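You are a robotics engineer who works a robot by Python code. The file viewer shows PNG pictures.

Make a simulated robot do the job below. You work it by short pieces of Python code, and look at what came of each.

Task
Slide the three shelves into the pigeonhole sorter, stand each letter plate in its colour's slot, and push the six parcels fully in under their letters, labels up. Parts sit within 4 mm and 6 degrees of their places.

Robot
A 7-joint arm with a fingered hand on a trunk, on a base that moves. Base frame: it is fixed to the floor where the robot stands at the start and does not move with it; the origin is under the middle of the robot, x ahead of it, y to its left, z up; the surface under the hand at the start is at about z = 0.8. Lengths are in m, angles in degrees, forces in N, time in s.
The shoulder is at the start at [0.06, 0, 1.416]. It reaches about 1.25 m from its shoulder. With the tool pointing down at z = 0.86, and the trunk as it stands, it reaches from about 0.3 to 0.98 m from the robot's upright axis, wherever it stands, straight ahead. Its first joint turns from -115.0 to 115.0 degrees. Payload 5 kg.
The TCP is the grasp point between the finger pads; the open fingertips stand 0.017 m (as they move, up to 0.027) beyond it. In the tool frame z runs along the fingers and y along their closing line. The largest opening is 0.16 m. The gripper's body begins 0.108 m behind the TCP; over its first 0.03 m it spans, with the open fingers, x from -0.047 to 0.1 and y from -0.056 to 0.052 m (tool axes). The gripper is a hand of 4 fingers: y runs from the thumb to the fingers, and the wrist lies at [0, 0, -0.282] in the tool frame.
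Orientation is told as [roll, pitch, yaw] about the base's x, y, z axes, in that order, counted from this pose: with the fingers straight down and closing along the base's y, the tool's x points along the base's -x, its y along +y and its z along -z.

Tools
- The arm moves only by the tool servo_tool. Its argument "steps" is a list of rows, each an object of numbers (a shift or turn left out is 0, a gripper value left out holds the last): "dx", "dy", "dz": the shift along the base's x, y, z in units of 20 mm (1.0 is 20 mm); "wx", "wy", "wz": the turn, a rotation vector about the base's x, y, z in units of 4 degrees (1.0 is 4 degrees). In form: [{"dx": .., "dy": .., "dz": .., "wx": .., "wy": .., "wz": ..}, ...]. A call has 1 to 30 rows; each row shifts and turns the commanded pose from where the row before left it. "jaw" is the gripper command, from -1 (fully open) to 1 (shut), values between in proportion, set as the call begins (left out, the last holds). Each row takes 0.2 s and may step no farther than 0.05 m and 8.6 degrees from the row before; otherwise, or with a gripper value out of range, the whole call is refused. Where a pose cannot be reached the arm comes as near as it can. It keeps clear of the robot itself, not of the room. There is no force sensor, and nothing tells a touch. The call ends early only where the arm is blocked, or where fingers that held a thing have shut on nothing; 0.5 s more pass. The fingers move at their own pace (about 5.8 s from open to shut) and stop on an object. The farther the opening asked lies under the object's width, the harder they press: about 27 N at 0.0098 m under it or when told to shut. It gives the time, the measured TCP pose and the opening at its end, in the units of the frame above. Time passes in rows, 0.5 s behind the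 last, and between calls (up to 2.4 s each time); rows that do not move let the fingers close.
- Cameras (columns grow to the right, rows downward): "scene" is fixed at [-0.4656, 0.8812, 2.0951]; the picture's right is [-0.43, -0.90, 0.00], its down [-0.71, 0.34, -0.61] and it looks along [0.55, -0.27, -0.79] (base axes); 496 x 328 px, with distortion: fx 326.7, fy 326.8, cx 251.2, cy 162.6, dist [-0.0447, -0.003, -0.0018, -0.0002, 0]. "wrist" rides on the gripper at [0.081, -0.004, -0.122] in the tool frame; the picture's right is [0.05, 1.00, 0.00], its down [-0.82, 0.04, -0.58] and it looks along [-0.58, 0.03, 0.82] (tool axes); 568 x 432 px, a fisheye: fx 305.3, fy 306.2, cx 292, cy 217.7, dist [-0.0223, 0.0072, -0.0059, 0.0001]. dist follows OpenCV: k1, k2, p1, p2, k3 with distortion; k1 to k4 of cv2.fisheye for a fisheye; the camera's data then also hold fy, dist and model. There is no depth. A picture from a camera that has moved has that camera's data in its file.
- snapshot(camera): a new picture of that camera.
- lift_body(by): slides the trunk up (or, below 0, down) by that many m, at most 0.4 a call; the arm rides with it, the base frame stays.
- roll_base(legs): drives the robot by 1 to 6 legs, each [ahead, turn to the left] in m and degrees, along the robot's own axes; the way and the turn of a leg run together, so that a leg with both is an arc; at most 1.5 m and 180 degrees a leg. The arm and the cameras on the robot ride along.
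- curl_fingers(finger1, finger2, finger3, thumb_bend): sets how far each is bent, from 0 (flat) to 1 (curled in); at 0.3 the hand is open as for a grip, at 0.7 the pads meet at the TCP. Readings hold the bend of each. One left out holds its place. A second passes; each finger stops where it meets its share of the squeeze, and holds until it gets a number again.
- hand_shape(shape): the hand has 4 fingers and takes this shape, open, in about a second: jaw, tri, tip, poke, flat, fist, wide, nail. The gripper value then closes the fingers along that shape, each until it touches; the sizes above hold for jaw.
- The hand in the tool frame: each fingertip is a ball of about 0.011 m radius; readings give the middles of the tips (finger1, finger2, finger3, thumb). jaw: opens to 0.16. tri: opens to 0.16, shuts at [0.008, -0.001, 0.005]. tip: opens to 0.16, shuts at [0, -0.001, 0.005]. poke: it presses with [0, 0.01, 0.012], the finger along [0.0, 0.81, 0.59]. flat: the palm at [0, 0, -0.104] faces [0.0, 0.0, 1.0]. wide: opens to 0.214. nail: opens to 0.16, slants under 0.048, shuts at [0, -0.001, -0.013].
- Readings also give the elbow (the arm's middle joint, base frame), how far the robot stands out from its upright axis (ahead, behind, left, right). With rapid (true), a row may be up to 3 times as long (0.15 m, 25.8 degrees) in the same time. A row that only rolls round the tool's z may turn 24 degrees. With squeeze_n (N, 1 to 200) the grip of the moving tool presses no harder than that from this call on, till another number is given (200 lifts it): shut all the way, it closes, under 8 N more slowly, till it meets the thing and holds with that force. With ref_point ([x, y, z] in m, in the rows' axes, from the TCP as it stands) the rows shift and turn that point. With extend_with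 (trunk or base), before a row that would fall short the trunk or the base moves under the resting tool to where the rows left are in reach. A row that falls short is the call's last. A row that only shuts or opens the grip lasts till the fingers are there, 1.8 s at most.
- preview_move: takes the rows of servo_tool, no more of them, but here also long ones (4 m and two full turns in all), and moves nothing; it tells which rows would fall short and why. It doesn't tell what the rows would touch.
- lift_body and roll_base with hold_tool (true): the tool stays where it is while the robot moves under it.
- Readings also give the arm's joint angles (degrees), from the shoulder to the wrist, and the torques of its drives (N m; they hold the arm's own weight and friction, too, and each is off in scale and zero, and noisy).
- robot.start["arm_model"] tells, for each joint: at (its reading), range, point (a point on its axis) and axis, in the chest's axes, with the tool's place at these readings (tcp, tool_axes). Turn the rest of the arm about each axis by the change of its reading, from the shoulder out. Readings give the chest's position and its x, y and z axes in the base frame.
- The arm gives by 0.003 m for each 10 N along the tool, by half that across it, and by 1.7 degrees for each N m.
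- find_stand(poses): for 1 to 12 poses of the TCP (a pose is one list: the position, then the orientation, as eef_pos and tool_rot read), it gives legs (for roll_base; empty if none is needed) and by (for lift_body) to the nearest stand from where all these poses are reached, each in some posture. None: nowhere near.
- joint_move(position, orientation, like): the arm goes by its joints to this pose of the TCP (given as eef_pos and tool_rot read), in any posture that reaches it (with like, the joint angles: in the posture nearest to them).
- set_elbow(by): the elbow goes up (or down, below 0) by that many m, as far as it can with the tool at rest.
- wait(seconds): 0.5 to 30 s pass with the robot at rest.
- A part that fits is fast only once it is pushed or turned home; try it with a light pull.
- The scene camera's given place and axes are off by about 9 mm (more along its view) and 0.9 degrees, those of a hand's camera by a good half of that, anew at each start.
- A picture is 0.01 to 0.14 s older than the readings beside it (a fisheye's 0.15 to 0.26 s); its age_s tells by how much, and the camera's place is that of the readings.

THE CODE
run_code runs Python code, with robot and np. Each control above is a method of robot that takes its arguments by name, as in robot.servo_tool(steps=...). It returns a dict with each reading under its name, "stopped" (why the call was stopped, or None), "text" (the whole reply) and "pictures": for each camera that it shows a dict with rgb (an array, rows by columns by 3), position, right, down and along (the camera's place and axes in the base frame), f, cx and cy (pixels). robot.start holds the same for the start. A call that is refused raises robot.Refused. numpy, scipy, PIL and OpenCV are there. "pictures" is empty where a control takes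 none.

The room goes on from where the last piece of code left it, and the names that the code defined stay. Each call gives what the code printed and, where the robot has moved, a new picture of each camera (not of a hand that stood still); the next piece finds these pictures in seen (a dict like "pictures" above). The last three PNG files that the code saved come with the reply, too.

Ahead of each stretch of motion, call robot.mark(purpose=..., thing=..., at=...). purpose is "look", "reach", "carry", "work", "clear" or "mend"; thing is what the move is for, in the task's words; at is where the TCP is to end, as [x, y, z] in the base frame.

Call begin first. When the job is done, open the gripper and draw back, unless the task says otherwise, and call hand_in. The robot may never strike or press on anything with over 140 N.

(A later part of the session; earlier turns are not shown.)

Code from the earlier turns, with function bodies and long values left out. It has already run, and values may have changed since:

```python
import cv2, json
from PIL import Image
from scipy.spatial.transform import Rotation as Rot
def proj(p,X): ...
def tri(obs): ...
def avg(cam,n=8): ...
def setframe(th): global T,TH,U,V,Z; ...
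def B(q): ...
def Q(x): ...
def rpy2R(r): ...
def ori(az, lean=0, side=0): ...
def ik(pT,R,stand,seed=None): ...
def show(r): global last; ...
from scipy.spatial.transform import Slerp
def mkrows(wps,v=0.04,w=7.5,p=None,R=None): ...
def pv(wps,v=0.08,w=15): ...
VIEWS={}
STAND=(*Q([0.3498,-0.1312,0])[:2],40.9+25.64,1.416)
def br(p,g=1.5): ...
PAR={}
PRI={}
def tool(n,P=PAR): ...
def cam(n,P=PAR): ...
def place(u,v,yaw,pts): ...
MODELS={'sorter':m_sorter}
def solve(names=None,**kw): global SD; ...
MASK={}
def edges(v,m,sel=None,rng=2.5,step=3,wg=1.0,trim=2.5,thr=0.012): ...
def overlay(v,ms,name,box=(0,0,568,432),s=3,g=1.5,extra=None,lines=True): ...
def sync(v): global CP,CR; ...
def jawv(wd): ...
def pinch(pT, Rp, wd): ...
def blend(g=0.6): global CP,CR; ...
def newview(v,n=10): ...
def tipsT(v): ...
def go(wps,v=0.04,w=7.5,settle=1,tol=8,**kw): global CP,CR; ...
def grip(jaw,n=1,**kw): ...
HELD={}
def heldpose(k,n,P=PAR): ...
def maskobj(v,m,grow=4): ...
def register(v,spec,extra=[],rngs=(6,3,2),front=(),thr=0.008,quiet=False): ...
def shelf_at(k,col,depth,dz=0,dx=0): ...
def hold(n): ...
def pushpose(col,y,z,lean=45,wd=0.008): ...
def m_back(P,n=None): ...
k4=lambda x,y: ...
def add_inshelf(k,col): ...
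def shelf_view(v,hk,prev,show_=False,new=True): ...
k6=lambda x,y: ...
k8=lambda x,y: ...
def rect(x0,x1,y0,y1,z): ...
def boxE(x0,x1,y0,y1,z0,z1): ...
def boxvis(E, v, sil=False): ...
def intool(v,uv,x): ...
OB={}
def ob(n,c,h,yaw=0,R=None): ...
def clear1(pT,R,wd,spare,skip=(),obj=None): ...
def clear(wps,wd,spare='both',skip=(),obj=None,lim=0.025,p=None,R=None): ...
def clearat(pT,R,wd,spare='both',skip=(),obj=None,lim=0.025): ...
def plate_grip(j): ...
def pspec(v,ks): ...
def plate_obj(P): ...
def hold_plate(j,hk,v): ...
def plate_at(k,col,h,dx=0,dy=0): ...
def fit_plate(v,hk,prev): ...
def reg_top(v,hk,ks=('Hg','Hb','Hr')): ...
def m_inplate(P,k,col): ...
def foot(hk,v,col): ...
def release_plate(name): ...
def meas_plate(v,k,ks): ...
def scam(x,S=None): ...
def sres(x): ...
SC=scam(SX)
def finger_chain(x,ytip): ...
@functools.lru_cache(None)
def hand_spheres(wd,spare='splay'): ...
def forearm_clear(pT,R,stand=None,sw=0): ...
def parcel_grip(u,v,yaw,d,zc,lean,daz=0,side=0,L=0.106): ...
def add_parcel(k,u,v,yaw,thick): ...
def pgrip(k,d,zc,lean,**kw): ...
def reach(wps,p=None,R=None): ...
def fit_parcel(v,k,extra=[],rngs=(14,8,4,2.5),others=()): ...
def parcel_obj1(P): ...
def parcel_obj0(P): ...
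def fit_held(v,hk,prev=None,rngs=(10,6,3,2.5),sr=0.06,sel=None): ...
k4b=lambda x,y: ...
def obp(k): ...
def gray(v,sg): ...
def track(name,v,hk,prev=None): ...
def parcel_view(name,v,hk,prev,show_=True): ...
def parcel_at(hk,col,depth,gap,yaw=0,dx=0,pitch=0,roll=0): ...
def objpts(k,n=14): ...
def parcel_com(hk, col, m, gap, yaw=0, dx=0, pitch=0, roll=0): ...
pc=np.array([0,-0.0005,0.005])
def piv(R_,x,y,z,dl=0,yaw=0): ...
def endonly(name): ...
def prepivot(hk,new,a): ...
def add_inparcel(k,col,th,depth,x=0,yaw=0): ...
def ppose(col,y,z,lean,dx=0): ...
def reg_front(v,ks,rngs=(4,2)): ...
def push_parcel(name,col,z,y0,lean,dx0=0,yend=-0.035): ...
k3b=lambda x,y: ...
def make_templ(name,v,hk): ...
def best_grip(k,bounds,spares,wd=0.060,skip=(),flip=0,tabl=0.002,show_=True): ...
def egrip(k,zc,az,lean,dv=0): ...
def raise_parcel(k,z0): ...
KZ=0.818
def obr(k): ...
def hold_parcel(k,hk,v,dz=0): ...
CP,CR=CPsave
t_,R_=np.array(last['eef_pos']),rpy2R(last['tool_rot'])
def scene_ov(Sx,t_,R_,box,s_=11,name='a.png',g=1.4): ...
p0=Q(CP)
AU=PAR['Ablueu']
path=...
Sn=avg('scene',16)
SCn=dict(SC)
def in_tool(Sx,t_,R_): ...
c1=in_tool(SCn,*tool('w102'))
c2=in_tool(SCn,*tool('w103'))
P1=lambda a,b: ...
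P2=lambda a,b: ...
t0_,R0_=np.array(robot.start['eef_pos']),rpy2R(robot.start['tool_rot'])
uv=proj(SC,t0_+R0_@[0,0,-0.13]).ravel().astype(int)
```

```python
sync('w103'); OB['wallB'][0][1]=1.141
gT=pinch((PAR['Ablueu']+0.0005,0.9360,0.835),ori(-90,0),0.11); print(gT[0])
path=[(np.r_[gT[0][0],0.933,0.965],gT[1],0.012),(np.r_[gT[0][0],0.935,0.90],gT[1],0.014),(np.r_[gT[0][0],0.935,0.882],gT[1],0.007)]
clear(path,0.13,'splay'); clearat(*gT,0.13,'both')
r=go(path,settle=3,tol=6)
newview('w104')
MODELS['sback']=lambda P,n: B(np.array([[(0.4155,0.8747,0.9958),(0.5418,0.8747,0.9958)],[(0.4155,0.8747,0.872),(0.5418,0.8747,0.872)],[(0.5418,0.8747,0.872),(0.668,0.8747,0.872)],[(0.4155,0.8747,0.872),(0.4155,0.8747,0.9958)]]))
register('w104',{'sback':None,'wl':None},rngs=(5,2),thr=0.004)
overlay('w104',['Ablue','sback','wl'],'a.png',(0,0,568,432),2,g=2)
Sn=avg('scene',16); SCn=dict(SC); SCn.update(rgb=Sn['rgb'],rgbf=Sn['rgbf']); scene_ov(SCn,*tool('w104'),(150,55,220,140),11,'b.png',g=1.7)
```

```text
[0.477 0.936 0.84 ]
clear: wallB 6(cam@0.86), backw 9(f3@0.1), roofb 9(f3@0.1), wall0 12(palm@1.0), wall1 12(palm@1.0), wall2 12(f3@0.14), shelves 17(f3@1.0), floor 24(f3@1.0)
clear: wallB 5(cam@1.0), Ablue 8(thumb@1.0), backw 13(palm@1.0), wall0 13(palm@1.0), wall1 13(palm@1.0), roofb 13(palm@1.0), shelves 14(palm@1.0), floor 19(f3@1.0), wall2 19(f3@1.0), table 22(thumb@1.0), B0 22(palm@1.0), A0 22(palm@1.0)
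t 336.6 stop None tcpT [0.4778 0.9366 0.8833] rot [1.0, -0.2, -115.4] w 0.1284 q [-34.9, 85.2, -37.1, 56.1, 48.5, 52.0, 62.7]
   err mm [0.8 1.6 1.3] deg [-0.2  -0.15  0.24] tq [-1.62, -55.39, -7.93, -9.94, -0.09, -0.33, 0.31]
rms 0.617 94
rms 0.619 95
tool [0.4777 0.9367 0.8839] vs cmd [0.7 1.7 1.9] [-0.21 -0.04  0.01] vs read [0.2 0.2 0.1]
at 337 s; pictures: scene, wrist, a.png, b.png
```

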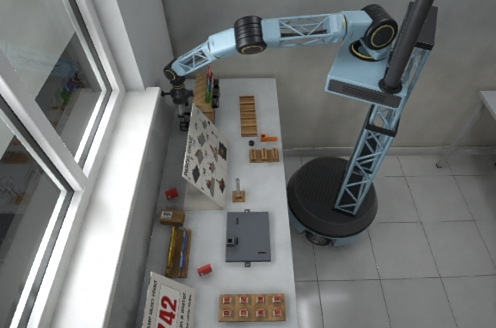

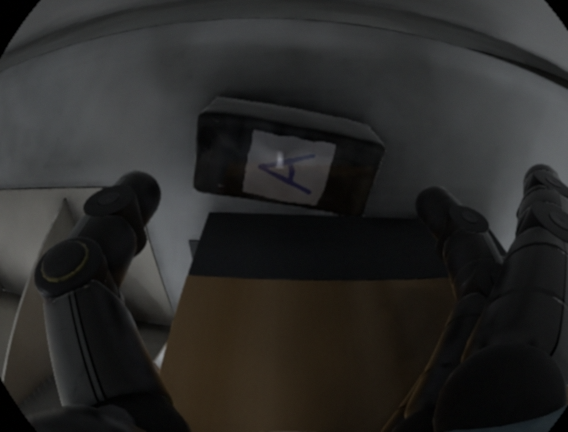

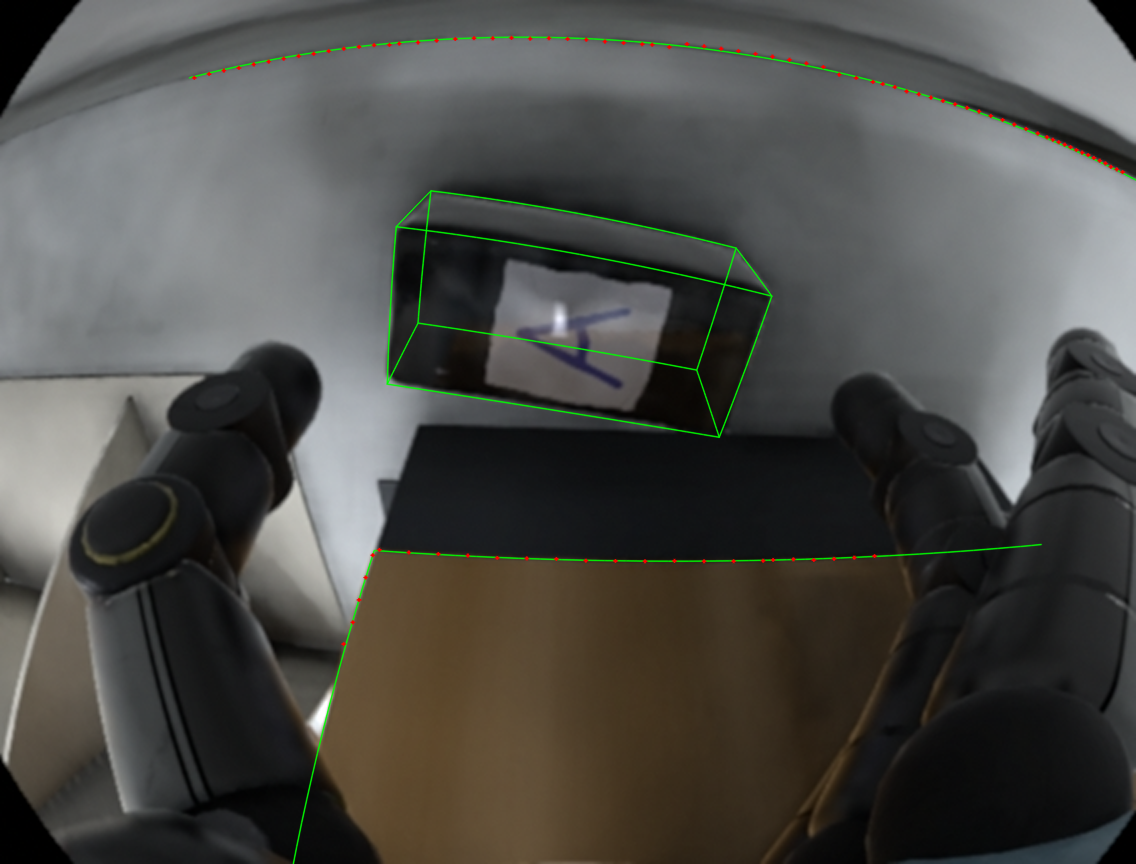

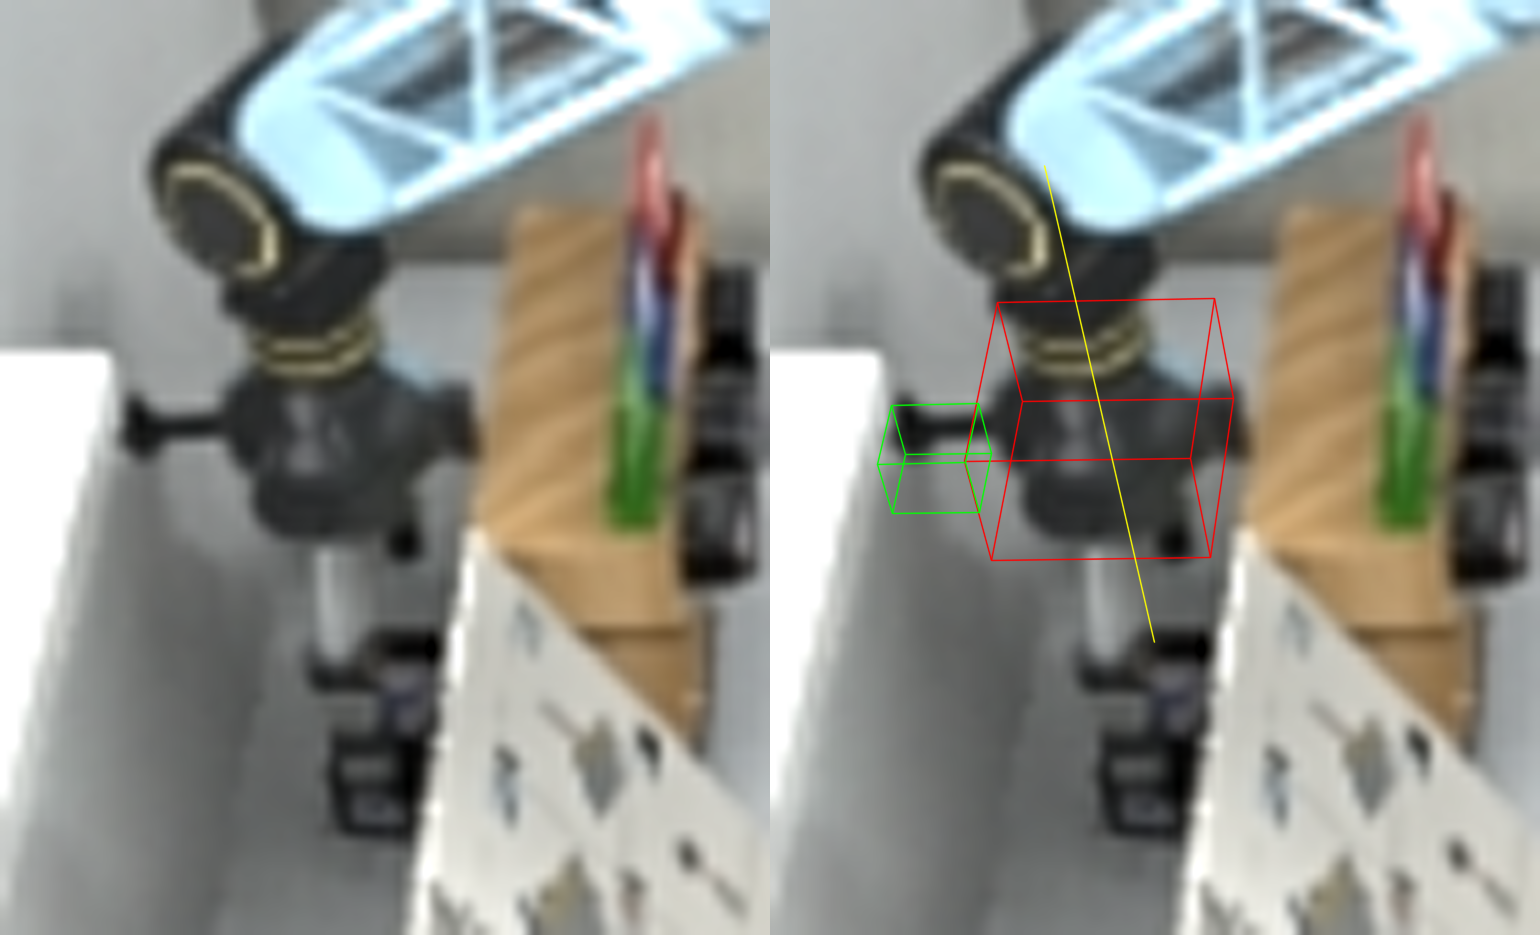

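```python
fit_parcel('w104','Ablue',rngs=(3,2)); sync('w104'); Rn=CR.copy()
tq0=last['joint torques'][1]
for z_ in (0.863,0.851,0.840):
    r=go([(np.r_[PAR['Ablueu']+0.001,0.9362,z_],Rn)],v=0.0055,settle=0,tol=4.5)
    assert r['joint torques'][1]<tq0+7, 'touch'
r=grip(jawv(0.100),3,squeeze_n=12)
newview('w105'); register('w105',{'sback':None,'wl':None},rngs=(4,2),thr=0.004)
overlay('w105',['Ablue','sback','wl'],'a.png',(60,0,520,400),2,g=2.4)
```

```text
rms 0.59 63
rms 0.553 62
Ablue 0.4765 0.9359 -8.7

t 337.9 stop None tcpT [0.4767 0.936  0.8639] rot [1.0, -0.2, -115.4] w 0.1284 q [-34.9, 87.6, -38.0, 53.9, 50.0, 52.1, 63.0]
   err mm [-0.8 -0.2  0.9] deg [ 0.01 -0.1   0.23] tq [-3.62, -56.33, -7.63, -11.5, -0.18, -0.3, 0.43]
t 338.8 stop None tcpT [0.4771 0.9357 0.8507] rot [1.0, -0.2, -115.4] w 0.1284 q [-34.5, 88.7, -37.7, 52.9, 49.9, 51.6, 63.3]
   err mm [-0.4 -0.5 -0.3] deg [ 0.01 -0.1   0.23] tq [-4.3, -54.93, -7.6, -11.19, 0.02, -0.24, 0.53]
t 339.7 stop None tcpT [0.4772 0.9361 0.8405] rot [1.0, -0.2, -115.4] w 0.1284 q [-34.1, 89.9, -37.5, 51.6, 49.8, 51.5, 63.8]
   err mm [-0.3 -0.1  0.5] deg [ 0.01 -0.1   0.23] tq [-1.85, -56.96, -6.24, -11.13, -0.52, -0.3, 0.43]
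t 341.5 stop None tcpT [0.4769 0.9364 0.8403] rot [0.7, -0.2, -115.5] w 0.1054 q [-34.1, 89.9, -37.4, 51.5, 49.9, 51.5, 63.7]
   tips [[0.0294, 0.1019, 0.001], [0.0004, 0.061, 0.0056], [-0.0293, 0.1046, 0.0006], [0.0002, -0.0702, 0.0036]]
rms 0.791 72
rms 0.745 70
tool [0.4757 0.9361 0.8402] vs cmd [-1.8 -0.1  0.2] [-0.01  0.23  0.07] vs read [ 0.  -0.1 -0.6]
at 342 s; pictures: scene, wrist, a.png
```

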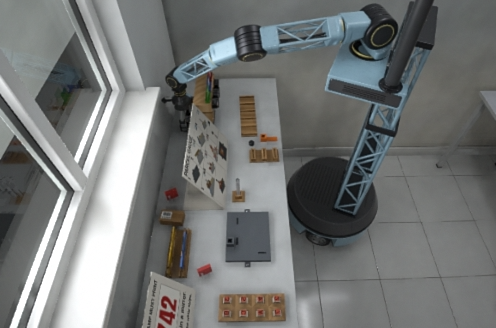

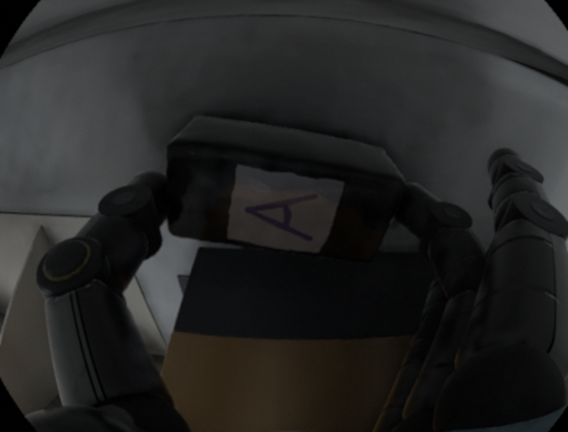

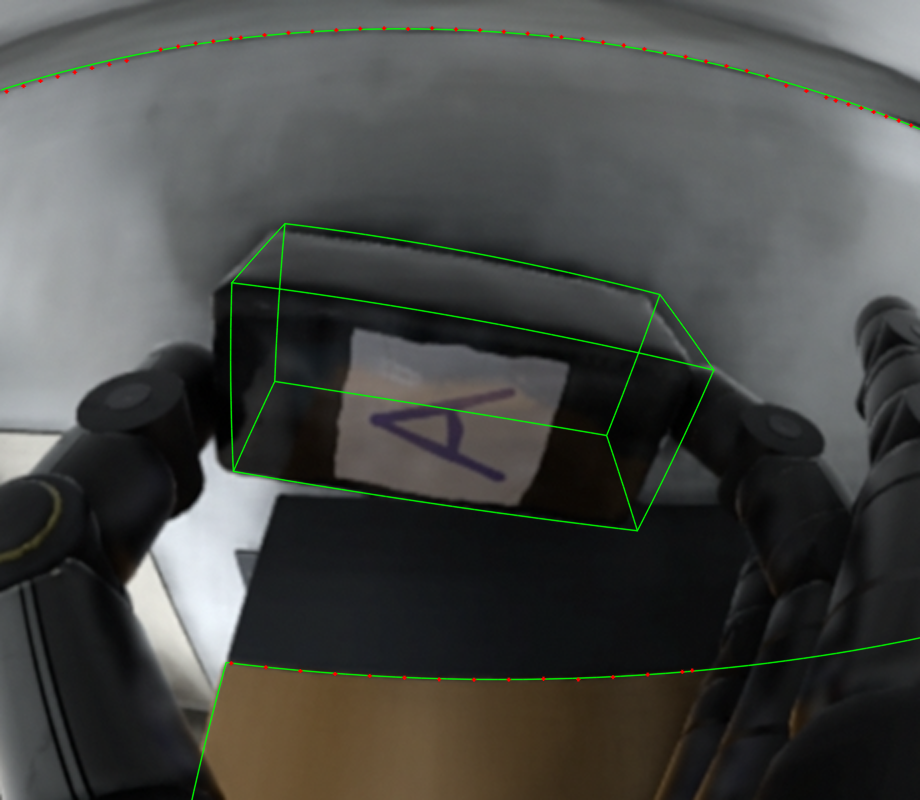

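```python
fit_parcel('w105','Ablue',rngs=(12,6,3,2)); hold_parcel('Ablue','h105','w105'); sync('w105'); OB.pop('Ablue'); pG=Q(CP); RG=CR.copy(); A_pose=(PAR['Ablueu'],PAR['Abluev'],PAR['Abluey'])
spot=Q(place(PAR['ku'],PAR['kv'],PAR['ky'],(-0.06,0,KZ))); yawS=18.0
Rz_=Rot.from_euler('z',np.radians(yawS)-A_pose[2]).as_matrix()
eT=(spot+Rz_@(pG-[A_pose[0],A_pose[1],0.8]),Rz_@RG); print(eT[0])
robot.mark(purpose='carry',thing='thick parcel A',at=B(eT[0]).tolist())
r=go([(pG+[0,0,0.048],None,0.008),(pG+[0,-0.004,0.08],None,0.016)],settle=2,tol=6)
newview('w106'); overlay('w106',['h105','sback','wl'],'a.png',(60,0,520,400),2,g=2.4)
```

```text
rms 1.429 55
rms 0.929 51
rms 0.712 47
rms 0.428 42
Ablue 0.4725 0.9345 -8.0

[0.481  0.5997 0.8582]
t 343.8 stop None tcpT [0.4776 0.9329 0.9209] rot [0.9, 0.0, -115.5] w 0.1158 q [-36.3, 81.7, -38.5, 59.9, 49.2, 53.0, 61.2]
   err mm [1.9 0.8 0.7] deg [ 0.22 -0.24  0.06] tq [-0.96, -56.29, -8.74, -12.3, -0.23, -0.16, 0.44]
at 344 s; pictures: scene, wrist, a.png
```

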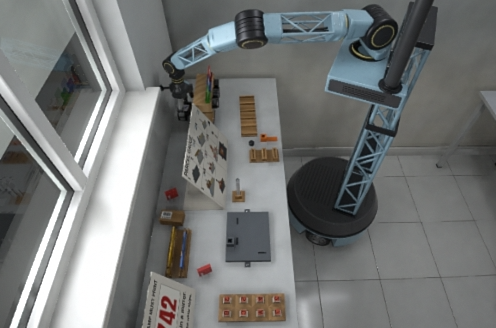

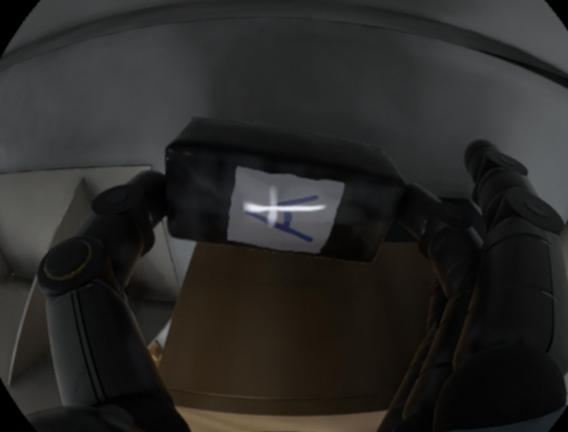

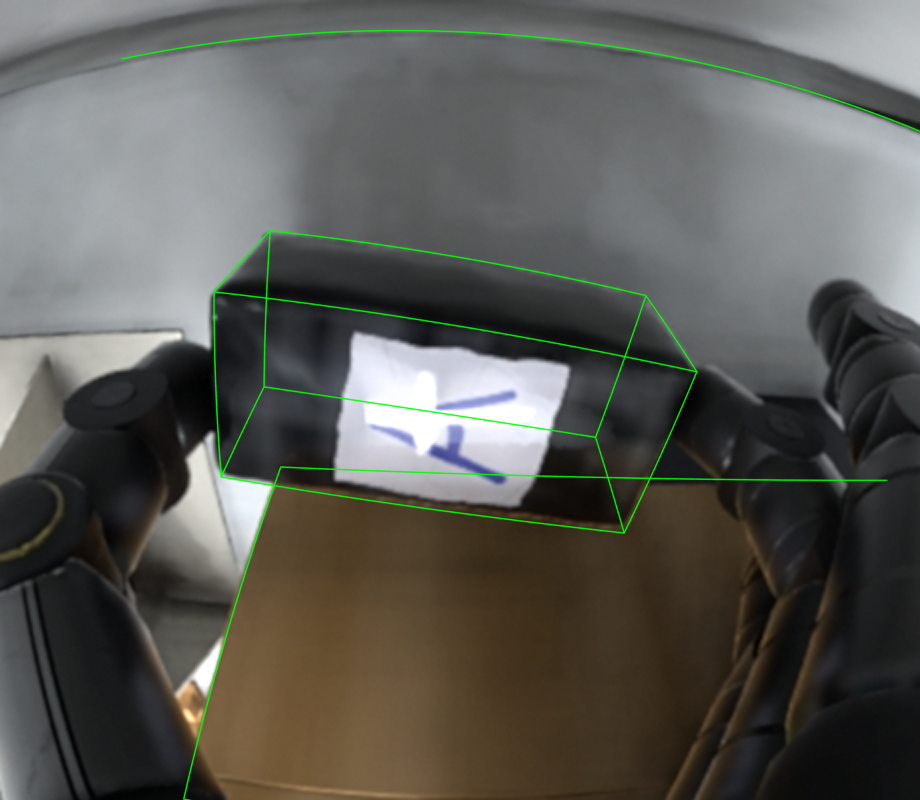

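```python
sl=Slerp([0,1],Rot.from_matrix([CR,eT[1]])); M_=lambda s_:sl(s_).as_matrix()
path=[((0.477,0.926,1.04),None,0.028),((0.478,0.905,1.11),None,0.035),((0.479,0.86,1.142),M_(0.08),0.035),((0.48,0.74,1.142),M_(0.35)),((0.48,0.675,1.10),M_(0.55)),((0.481,0.615,0.98),M_(0.85)),(eT[0]+[0,0,0.05],eT[1],0.03),(eT[0]+[0,0,0.012],eT[1],0.014),(eT[0]+[0,0,0.0005],eT[1],0.006)]
clear(path,0.107,'hold',obj=objpts('h105'),lim=0.045); reach(path); print(len(mkrows(path)[0])); pv(path)
r=go(path,settle=2)
newview('w107'); overlay('w107',['h105','rack'],'a.png',(60,0,520,400),2,g=2)
```

```text
clear: rib1 0(obj@1.0), rib2 0(obj@1.0), wallB 9(cam@0.01), backw 12(f3@0.11), roofb 12(f3@0.11), wall2 12(f3@0.11), rackb 14(obj@1.0), shelves 15(f3@0.04), table 18(obj@1.0), wall1 19(obj@0.16), B0 23(f3@0.06), floor 24(obj@0.01), B1 26(f3@0.01), rib0 28(obj@1.0), rib3 28(obj@1.0), C0 29(f3@0.08), wall0 30(obj@0.17), C1 31(f3@0.01), plinth 32(obj@0.01), A0 32(obj@0.13), Pg 40(obj@0.39), Pb 40(obj@0.39)
reach 0.553..0.867 forearm {}
28
every row is in reach
fingertips at the last pose, as now bent (base frame): [[0.789, 0.363, 0.856], [0.756, 0.333, 0.853], [0.792, 0.303, 0.856], [0.625, 0.332, 0.853]]
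t 349.9 stop None tcpT [0.4799 0.5999 0.8578] rot [0.9, -0.2, -89.5] w 0.1158 q [-16.2, 63.6, -1.6, 115.5, 62.3, 0.8, -6.5]
   err mm [-1.2  0.2 -0.9] deg [ 0.12 -0.2   0.06] tq [-1.64, -44.52, 0.79, -1.53, -0.13, -0.42, 0.49]
at 350 s; pictures: scene, wrist, a.png
```

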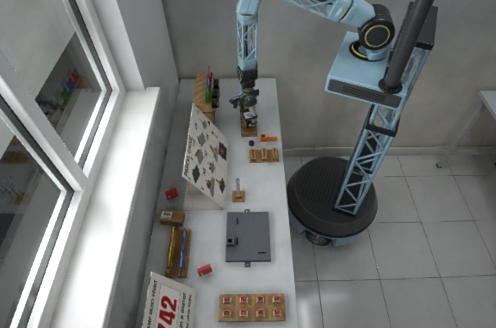

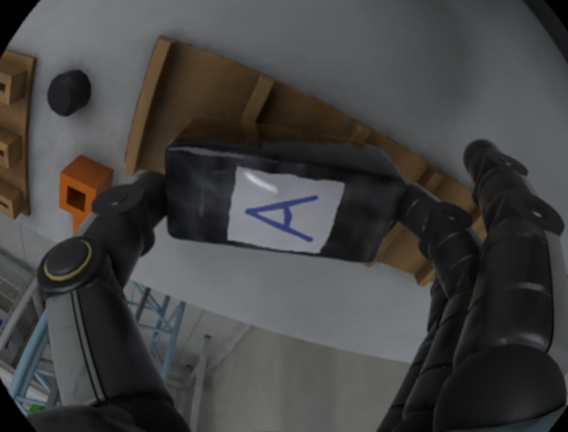

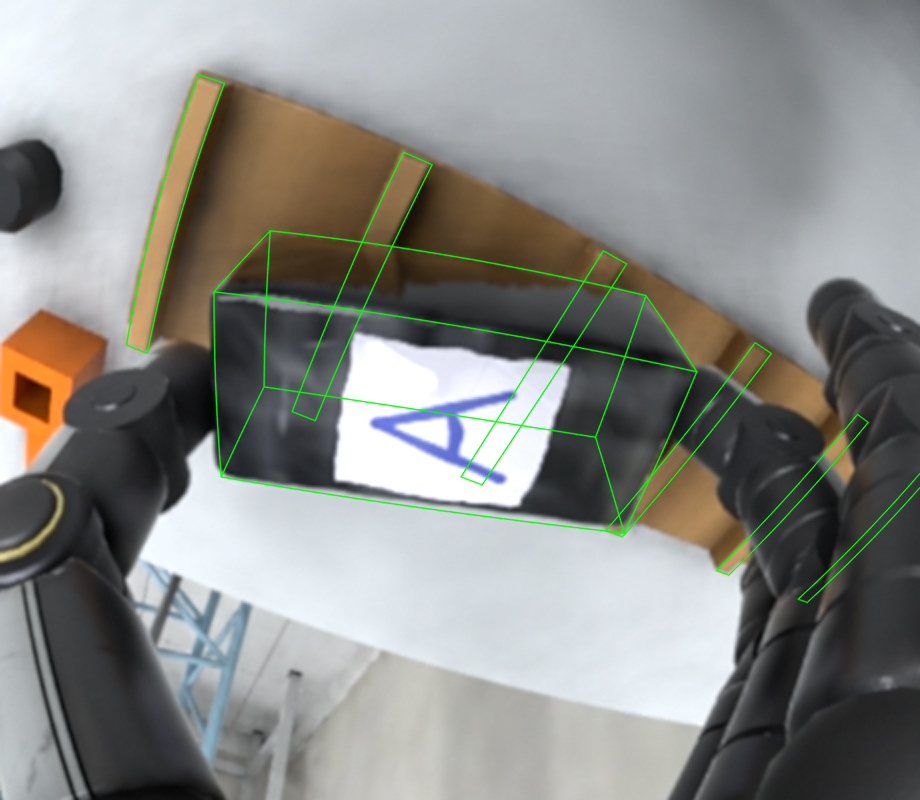

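```python
m=MASK['w107'].copy(); MASK['w107']=m|maskobj('w107','h105',6); register('w107',{'rack':None},rngs=(4,2)); MASK['w107']=m; sync('w107')
t_,R_=heldpose('h105','w107'); E_=HELD['h105'][0](PAR).reshape(-1,3); cc=Q(t_+R_@((E_.min(0)+E_.max(0))/2)); ax_=Q(R_[:,1]); print(cc,np.degrees(np.arctan2(ax_[1],ax_[0])))
for k_,val in zip(('Ablueu','Abluev','Abluey'),(cc[0],cc[1],np.arctan2(ax_[1],ax_[0]))): PAR[k_]=PRI[k_]=val
raise_parcel('Ablue',KZ); obr('Ablue'); yw=np.degrees(PAR['Abluey'])
for ln_ in (38,44,48):
    gS=pgrip('Ablue',0.016,KZ+0.026,ln_); print(ln_,ik(*gS,STAND,np.array([-25,70,0,105,60,-40,-80.]))); clearat(*gS,0.063,'both',skip=('Ablue',),lim=0.04)
for ln_ in (40,45,50,55):
    print('insert',ln_); g=ppose(-1,-0.0295,0.9055,ln_); clearat(*g,0.058,'both',lim=0.03); print(ik(*ppose(-1,-0.115,0.911,ln_),STAND,np.array([-13,65,0,130,-10,-60,-90.])))
gS=pgrip('Ablue',0.016,KZ+0.026,44)
pin=Q(CP+CR@pc); pe=Q(B(gS[0])+gS[1]@pc)+[-0.004,-0.001,0.042]; az0=np.degrees(np.arctan2(-Q(CR[:,0])[1],-Q(CR[:,0])[0])); print(az0,pin,pe)
def tilted(az,taz,tilt): return T@Rot.from_rotvec(np.radians(tilt)*np.array([np.sin(np.radians(taz)),-np.cos(np.radians(taz)),0])).as_matrix()@T.T@ori(az,0)
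assert np.allclose(tilted(18,18,30),ori(18,30),atol=1e-6)
path=[(*pinch(pin+[0,0,0.042],tilted(az0,35,6),0.1),0.011)]
for s_ in np.linspace(0,1,5)[1:]:
    path.append(pinch((pin+[0,0,0.044])*(1-s_)+pe*s_+[0,0,0.03*s_*(1-s_)],tilted(az0+(yw-az0)*s_,35+(yw-35)*s_,6+38*s_),0.05))
clear(path[:1],0.124,'splay'); clear(path[1:3],0.12,'splay',p=B(path[0][0]),R=path[0][1]); clear(path[1:],0.08,'splay',p=B(path[0][0]),R=path[0][1],lim=0.04); reach(path); print(len(mkrows(path,w=8.4)[0])); pv(path)
```

```text
rms 0.723 62
rms 0.591 58
tool [0.481  0.5984 0.859 ] vs cmd [-0.1 -1.3  0.3] [ 0.14 -0.13  0.12] vs read [ 0.8 -1.5  0.1]
[0.4788 0.5956 0.8408] 18.11951599984293
38 (array([-39.,  72.,   0., 118.,  72., -40., -72.]), 0.0, array([0.27, 0.56, 1.53]))
clear: rib1 15(thumb@1.0), table 19(f1@1.0), rib0 22(f1@1.0), rackb 28(f1@1.0), board 28(f1@1.0)
44 (array([-42.,  74.,   0., 117.,  77., -45., -73.]), 0.0, array([0.24, 0.56, 1.51]))
clear: rib1 15(thumb@1.0), table 16(f1@1.0), rib0 19(f1@1.0), rackb 26(f1@1.0), board 26(f1@1.0), stand 39(cam@1.0)
48 (array([-43.,  76.,   0., 115.,  80., -49., -74.]), 0.0, array([0.23, 0.55, 1.5 ]))
clear: table 15(f1@1.0), rib1 15(thumb@1.0), rib0 18(f1@1.0), rackb 25(f1@1.0), board 25(f1@1.0), stand 28(cam@1.0), knob 36(cam@1.0), orange 38(cam@1.0)
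insert 40
clear: B1 1(thumb@1.0), board 1(f3@1.0), B0 16(thumb@1.0), wall1 17(thumb@1.0), wall0 18(f2@1.0), tab0 19(thumb@1.0), A0 24(thumb@1.0), tab-1 25(thumb@1.0), floor 27(thumb@1.0)
(array([-14.,  65.,  -0., 129.,  -7., -54., -93.]), 0.0, array([0.47, 0.55, 1.59]))
insert 45
clear: B1 1(thumb@1.0), board 2(f3@1.0), wall1 17(thumb@1.0), wall0 18(f2@1.0), B0 19(thumb@1.0), tab0 21(thumb@1.0), tab-1 25(thumb@1.0), A0 26(thumb@1.0), floor 27(thumb@1.0)
(array([-14.,  68.,  -0., 130.,  -8., -62., -93.]), 0.0, array([0.48, 0.56, 1.57]))
insert 50
clear: B1 1(thumb@1.0), board 3(f3@1.0), wall1 17(thumb@1.0), wall0 18(f2@1.0), tab0 22(thumb@1.0), B0 22(thumb@1.0), tab-1 26(thumb@1.0), floor 27(thumb@1.0), A0 27(thumb@1.0)
(array([-13.,  70.,  -0., 130.,  -8., -70., -94.]), 0.0, array([0.48, 0.56, 1.54]))
insert 55
clear: B1 1(thumb@1.0), board 5(f3@1.0), wall1 17(thumb@1.0), wall0 18(f2@1.0), tab0 23(thumb@1.0), B0 24(thumb@1.0), tab-1 26(thumb@1.0), floor 27(thumb@1.0), A0 29(thumb@1.0)
(array([-13.,  74.,   0., 130.,  -9., -78., -94.]), 0.0, array([0.49, 0.57, 1.52]))
-63.80308584445453 [0.4806 0.5982 0.854 ] [0.4395 0.5828 0.886 ]
clear: Ablue 3(thumb@0.14)
clear: Ablue 13(thumb@0.54)
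clear: Ablue 10(thumb@0.38), A0 34(f1@0.56), B0 40(f1@0.33)
reach 0.508..0.570 forearm {}
16
every row is in reach
fingertips at the last pose, as now bent (base frame): [[0.638, 0.434, 0.867], [0.657, 0.397, 0.886], [0.681, 0.43, 0.909], [0.641, 0.267, 0.884]]
at 350 s; pictures: scene, wrist
```

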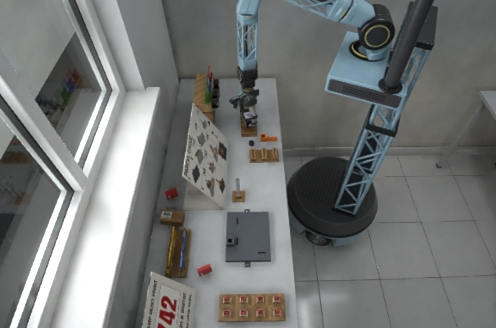

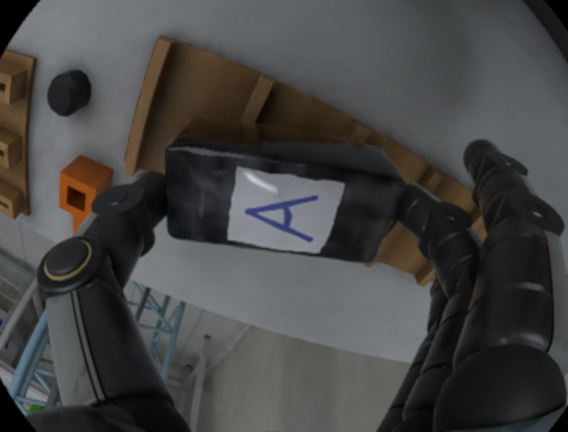

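```python
robot.mark(purpose='clear',thing='thick parcel A',at=B(path[0][0]).tolist())
r=grip(jawv(0.128),2)
ft=np.array(r['fingertips']); assert ft[1,1]-ft[3,1]>0.144, ft
go(path[:1],settle=0)
robot.mark(purpose='reach',thing='thick parcel A',at=B(gS[0]).tolist())
r=go(path[1:],w=8.4,settle=3,jaw=jawv(0.064))
newview('w108'); print(r['fingertips'])
m=MASK['w108'].copy(); MASK['w108']=m|maskobj('w108','Ablue',6); register('w108',{'rack':None},rngs=(4,2)); MASK['w108']=m; sync('w108')
overlay('w108',['Ablue','rack'],'a.png',(100,20,480,300),3,g=2)
```

```text
t 351.6 stop None tcpT [0.4798 0.5998 0.8583] rot [0.9, -0.1, -89.5] w 0.1305 q [-16.1, 63.6, -1.6, 115.6, 62.3, 0.8, -6.5]
   tips [[0.0301, 0.1246, -0.0151], [0.0006, 0.0739, 0.0059], [-0.03, 0.1212, -0.0107], [-0.0007, -0.0789, 0.0032]]
t 352.9 stop None tcpT [0.4815 0.6002 0.9022] rot [6.9, 1.1, -89.4] w 0.1283 q [-13.6, 58.3, 3.8, 121.2, 63.4, -9.4, -7.7]
   err mm [1.1 2.2 1.2] deg [ 0.18  0.04 -0.01] tq [-3.04, -42.28, 3.71, -3.41, 0.58, -0.75, -0.25]
t 356.1 stop None tcpT [0.4371 0.5829 0.8898] rot [1.4, -44.1, -7.5] w 0.0647 q [-60.8, 72.0, -18.0, 120.0, 85.2, -26.2, -71.1]
   err mm [0.9 1.  0.2] deg [-0.07 -0.13 -0.08] tq [-3.28, -42.12, -4.5, 1.58, 0.21, -1.98, 0.65]
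[[0.0296, 0.1248, -0.0152], [-0.0003, 0.0431, 0.0063], [-0.0297, 0.1213, -0.0105], [-0.0006, -0.045, 0.0047]]
rms 1.095 61
rms 0.449 55
tool [0.4363 0.5836 0.89  ] vs cmd [0.1 1.7 0.4] [-0.09 -0.18 -0.04] vs read [-0.3  0.4  0. ]
at 356 s; pictures: scene, wrist, a.png
```

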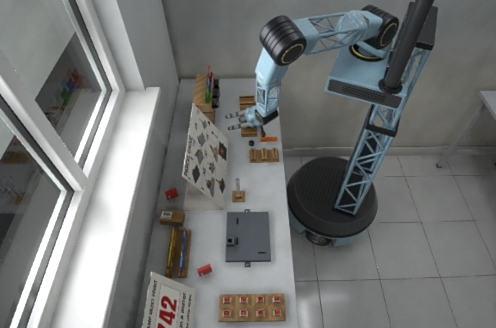

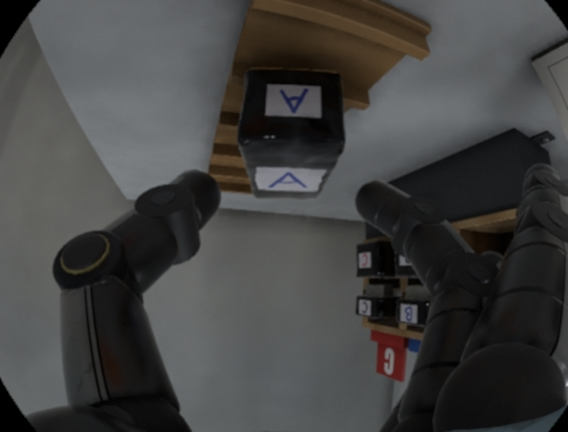

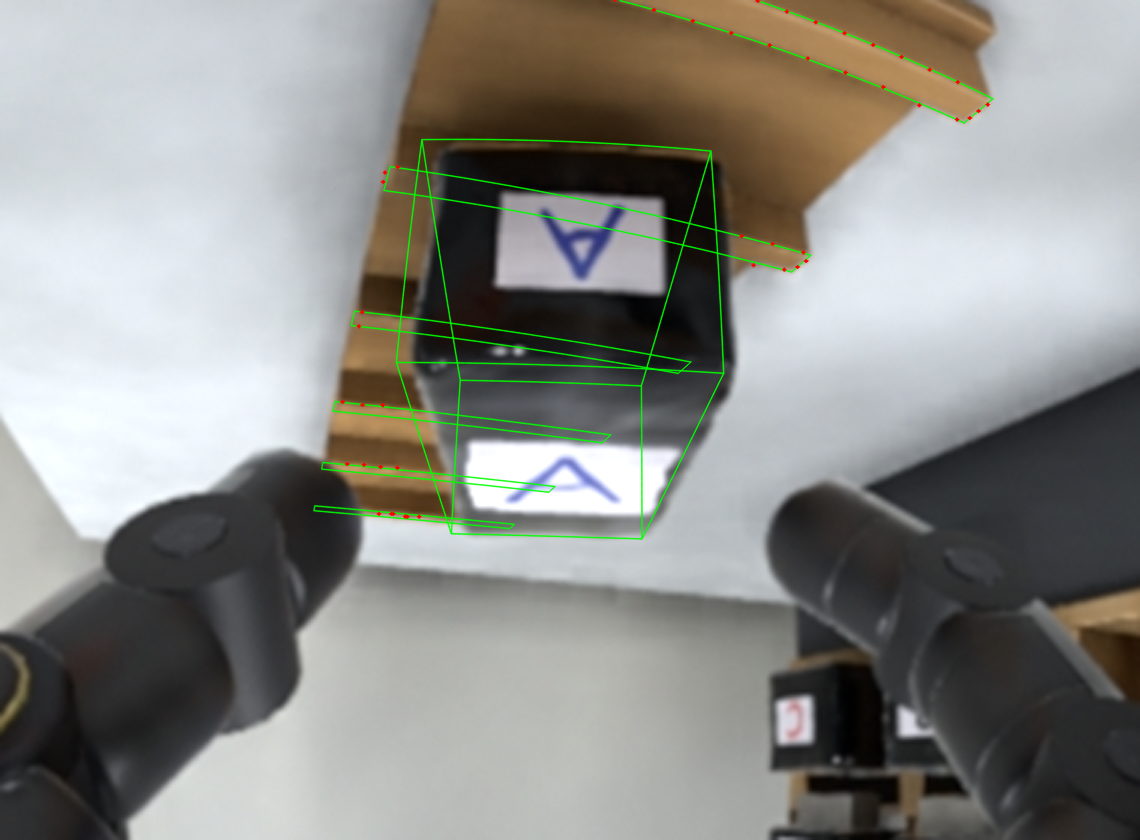

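```python
for rg in (9,5,2.5):
    edges('w108','Ablue',sel=boxvis(MODELS['Ablue'](PAR,'w108'),'w108',True),rng=rg,trim=5,thr=0.02,wg=0.6)
    solve(['Ablueu','Abluev'],pts=False,ekeys=[('w108','Ablue')],bkeys=[])
print(PAR['Ablueu'],PAR['Abluev']); obr('Ablue'); assert np.hypot(PAR['Ablueu']-cc[0],PAR['Abluev']-cc[1])<0.005
gS=pgrip('Ablue',0.014,KZ+0.026,44); clear([gS],0.064,'splay')
go([gS],v=0.012,settle=1)
r=grip(jawv(0.042),3,squeeze_n=13)
newview('w109')
m=MASK['w109'].copy(); MASK['w109']=m|maskobj('w109','Ablue',6); register('w109',{'rack':None},rngs=(4,2)); MASK['w109']=m
for rg in (6,3,2):
    edges('w109','Ablue',sel=boxvis(MODELS['Ablue'](PAR,'w109'),'w109',True),rng=rg,trim=5,thr=0.02,wg=0.6)
    solve(['Ablueu','Abluev'],pts=False,ekeys=[('w109','Ablue')],bkeys=[])
print(PAR['Ablueu'],PAR['Abluev'],tipsT('w109'),last['bend'])
overlay('w109',['Ablue'],'a.png',(150,60,430,300),4,g=1.6)
```

```text
rms 2.762 78
rms 0.942 80
rms 0.634 80
0.4805259487948246 0.5987710610242529
clear: Ablue 7(thumb@1.0), rib1 14(thumb@1.0), board 24(f1@1.0)
t 357.3 stop None tcpT [0.4401 0.5856 0.8454] rot [1.4, -44.1, -7.5] w 0.0647 q [-59.7, 77.1, -17.0, 115.9, 84.1, -26.7, -68.8]
   err mm [ 0.2 -0.  -2.2] deg [-0.07 -0.13 -0.08] tq [-2.69, -41.85, -4.75, 1.47, 0.03, -1.49, 0.31]
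t 359.0 stop None tcpT [0.4398 0.5858 0.8455] rot [1.7, -43.6, -7.7] w 0.0496 q [-59.5, 76.9, -17.1, 116.1, 82.8, -26.4, -67.8]
   tips [[0.0302, 0.1054, -0.0013], [-0.0002, 0.0345, 0.0065], [-0.0304, 0.1025, 0.001], [-0.0003, -0.0365, 0.0043]]
rms 0.532 40
rms 0.562 40
tool [0.4393 0.5861 0.8457] vs cmd [-0.6  0.4 -1.9] [-0.06  0.38 -0.11] vs read [-0.5 -0.1 -0.4]
rms 1.328 52
rms 0.864 45
rms 0.637 35
0.480045591874797 0.5990473063345654 [[0.3832 0.6786 0.8279]
 [0.4324 0.6203 0.8418]
 [0.4274 0.6899 0.868 ]
 [0.4542 0.5527 0.842 ]] [0.17, 0.58, 0.21, 0.57]
at 359 s; pictures: scene, wrist, a.png
```

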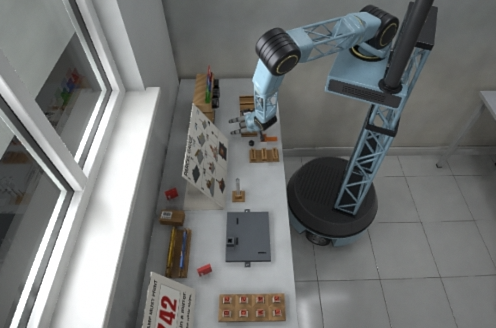

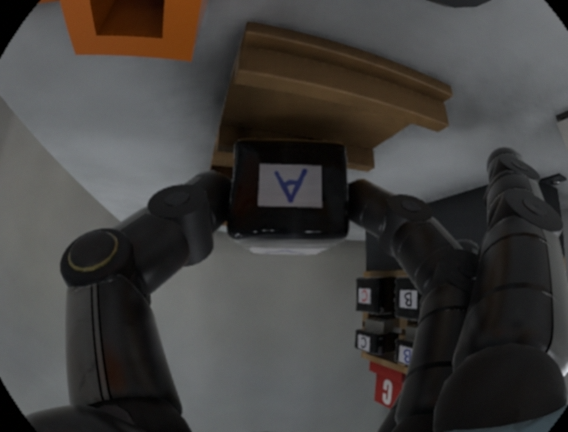

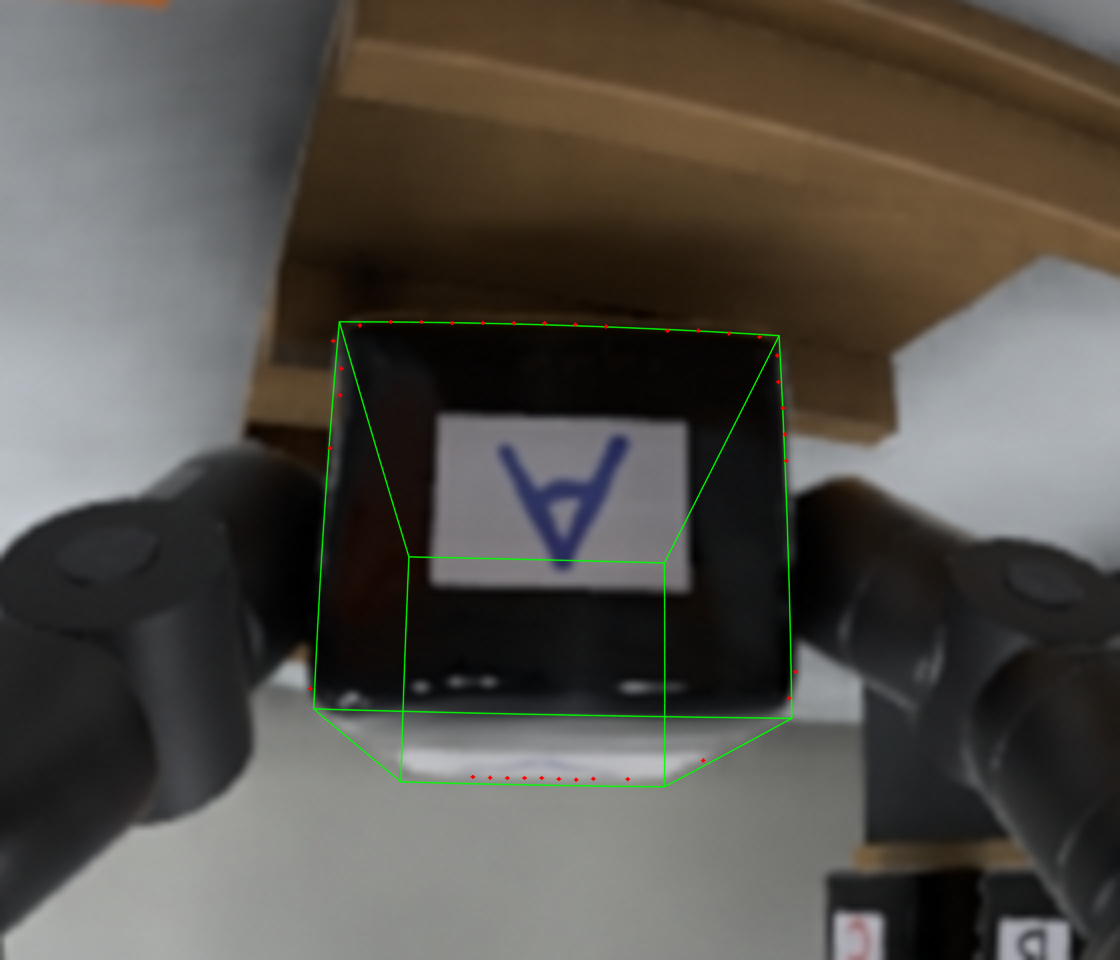

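```python
hold_parcel('Ablue','h109','w109',KZ-0.8); make_templ('Ablue','w109','h109'); prepivot('h109','h109p',2.5); sync('w109')
OB.pop('Ablue')
e=parcel_at('h109p',-1,-0.024,0.005); p0=Q(CP); sl=Slerp([0,1],Rot.from_matrix([CR,e[1]]))
path=[(p0+[0,0,0.024],None,0.008),(p0+[0.003,0.004,0.046],sl(0.12).as_matrix(),0.012),(np.array([0.460,0.625,e[0][2]]),sl(0.88).as_matrix(),0.02),(*e,0.013)]
clear(path,0.05,'hold',obj=objpts('h109p'),lim=0.04); reach(path); print(e[0])
robot.mark(purpose='carry',thing='thick parcel A',at=B(e[0]).tolist())
go(path,settle=3)
parcel_view('Ablue','w110','h110','h109p',True); print(last['fingertips'],last['bend'])
```

```text
clear: rib2 3(obj@0.02), rib1 5(obj@0.02), tab-1 10(obj@1.0), rackb 16(obj@0.02), A0 19(obj@1.0), table 20(obj@0.02), rib0 25(f1@0.02), floor 25(obj@1.0), wall1 25(obj@1.0), wall0 25(obj@1.0), shelves 27(obj@1.0), B1 28(obj@0.95), rib3 28(obj@0.02), plinth 32(obj@1.0), B0 34(obj@0.95), tab0 36(obj@1.0)
reach 0.454..0.564 forearm {}
[0.4617 0.6615 0.9125]
t 363.0 stop None tcpT [0.4637 0.6604 0.9128] rot [1.7, -46.3, 64.1] w 0.0496 q [-46.4, 77.7, -29.9, 129.8, -11.2, -71.7, -54.5]
   err mm [ 2.  -1.1  0.3] deg [ 0.18 -0.   -0.02] tq [-2.44, -38.85, -6.46, 2.45, 0.91, -1.81, 0.75]
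h110 match rms 0.63 in-hand change mm [-3.8  2.   0.4] deg [-10.5 -12.4  -1.3] | pos [0.4623 0.6726 0.9198] rot [13.1  5.5  8.9]
rms 1.035 101
rms 0.659 96
rms 0.39 95
tool [0.4638 0.6603 0.9126] vs cmd [ 2.1 -1.2  0.1] [ 0.13 -0.06 -0.04] vs read [-0.3 -0.1 -0.8]
nose bottom [-0.0946 -0.0204  0.9091] rear bottom [-0.0809 -0.1232  0.8852]
[[0.0301, 0.0951, 0.0039], [-0.0002, 0.0345, 0.0065], [-0.0296, 0.0945, 0.005], [-0.0003, -0.0365, 0.0043]] [0.27, 0.58, 0.27, 0.57]
at 363 s; pictures: scene, wrist, a.png
```

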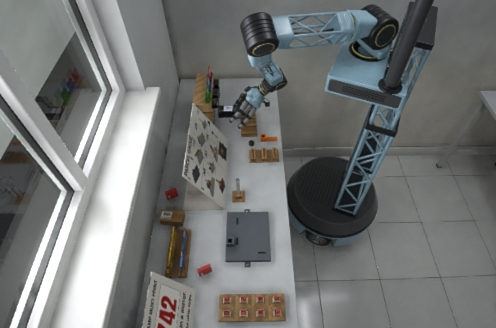

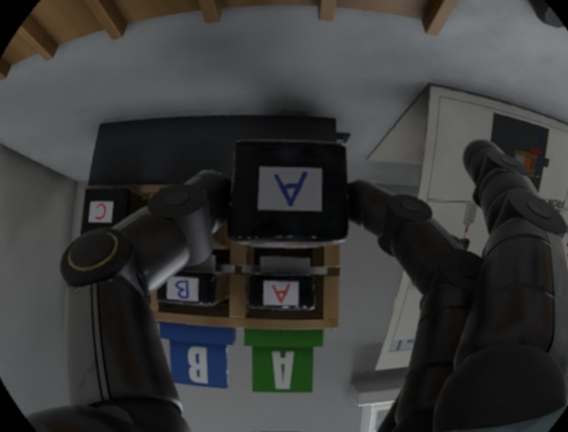

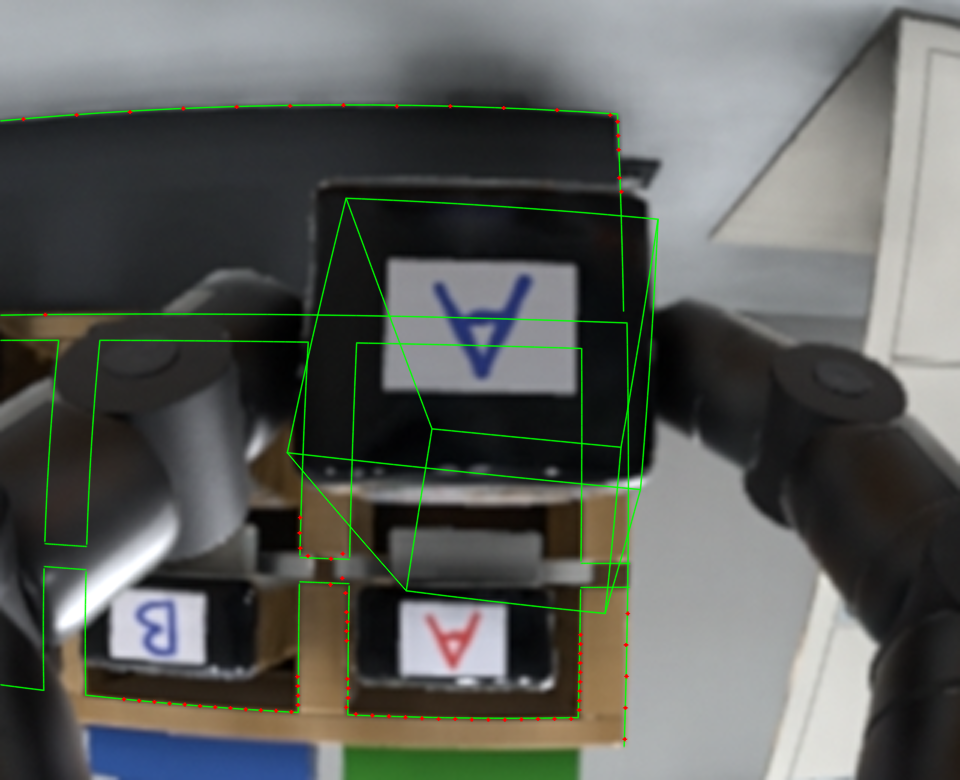

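```python
track(endonly('Ablue'),'w110','h110e','h109p')
E_=HELD['h109'][0](PAR).reshape(-1,3); lo,hi=E_.min(0),E_.max(0)
for v in ('w109','w110'):
    print(v,np.round(gray(v,0.3)[238:260,280:296].mean(1),2))
for a_ in (0,2,3,4,5,6):
    prepivot('h109','tmp',a_); t_,R_=heldpose('tmp','w110'); print(a_,proj(cam('w110'),np.array([t_+R_@[0,hi[1],hi[2]],t_+R_@[0,lo[1],hi[2]],t_+R_@[0,lo[1],(lo[2]+hi[2])/2]])).round(1).tolist())
Image.fromarray(np.hstack([cv2.resize(br(VIEWS[v],1.8)[125:285,215:365],None,fx=5,fy=5,interpolation=cv2.INTER_CUBIC) for v in ('w109','w110')])).save('a.png')
```

```text
h110e match rms 0.23 in-hand change mm [0.3 0.4 0.7] deg [-1.2  4.8 -0.6] | pos [0.4636 0.6718 0.9138] rot [-4.7  0.3  1.4]
w109 [4.1  4.31 4.46 4.54 4.58 4.64 4.69 4.72 4.73 4.77 4.85 4.9  4.88 4.86 4.89 4.9  4.84 4.77 4.74 4.74 4.74 4.74]
w110 [3.86 3.77 3.87 4.18 4.46 4.57 4.61 4.66 4.66 4.48 4.11 3.64 3.42 3.44 3.45 3.44 3.42 3.49 3.82 4.11 4.22 4.24]
0 [[282.7, 255.8], [288.1, 238.2], [288.9, 187.1]]
2 [[282.9, 251.6], [288.0, 239.5], [288.8, 188.2]]
3 [[283.0, 249.5], [288.0, 240.2], [288.8, 188.7]]
4 [[283.0, 247.4], [288.0, 240.8], [288.8, 189.2]]
5 [[283.1, 245.3], [287.9, 241.4], [288.8, 189.8]]
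6 [[283.2, 243.2], [287.9, 242.0], [288.8, 190.3]]
at 363 s; pictures: a.png
```

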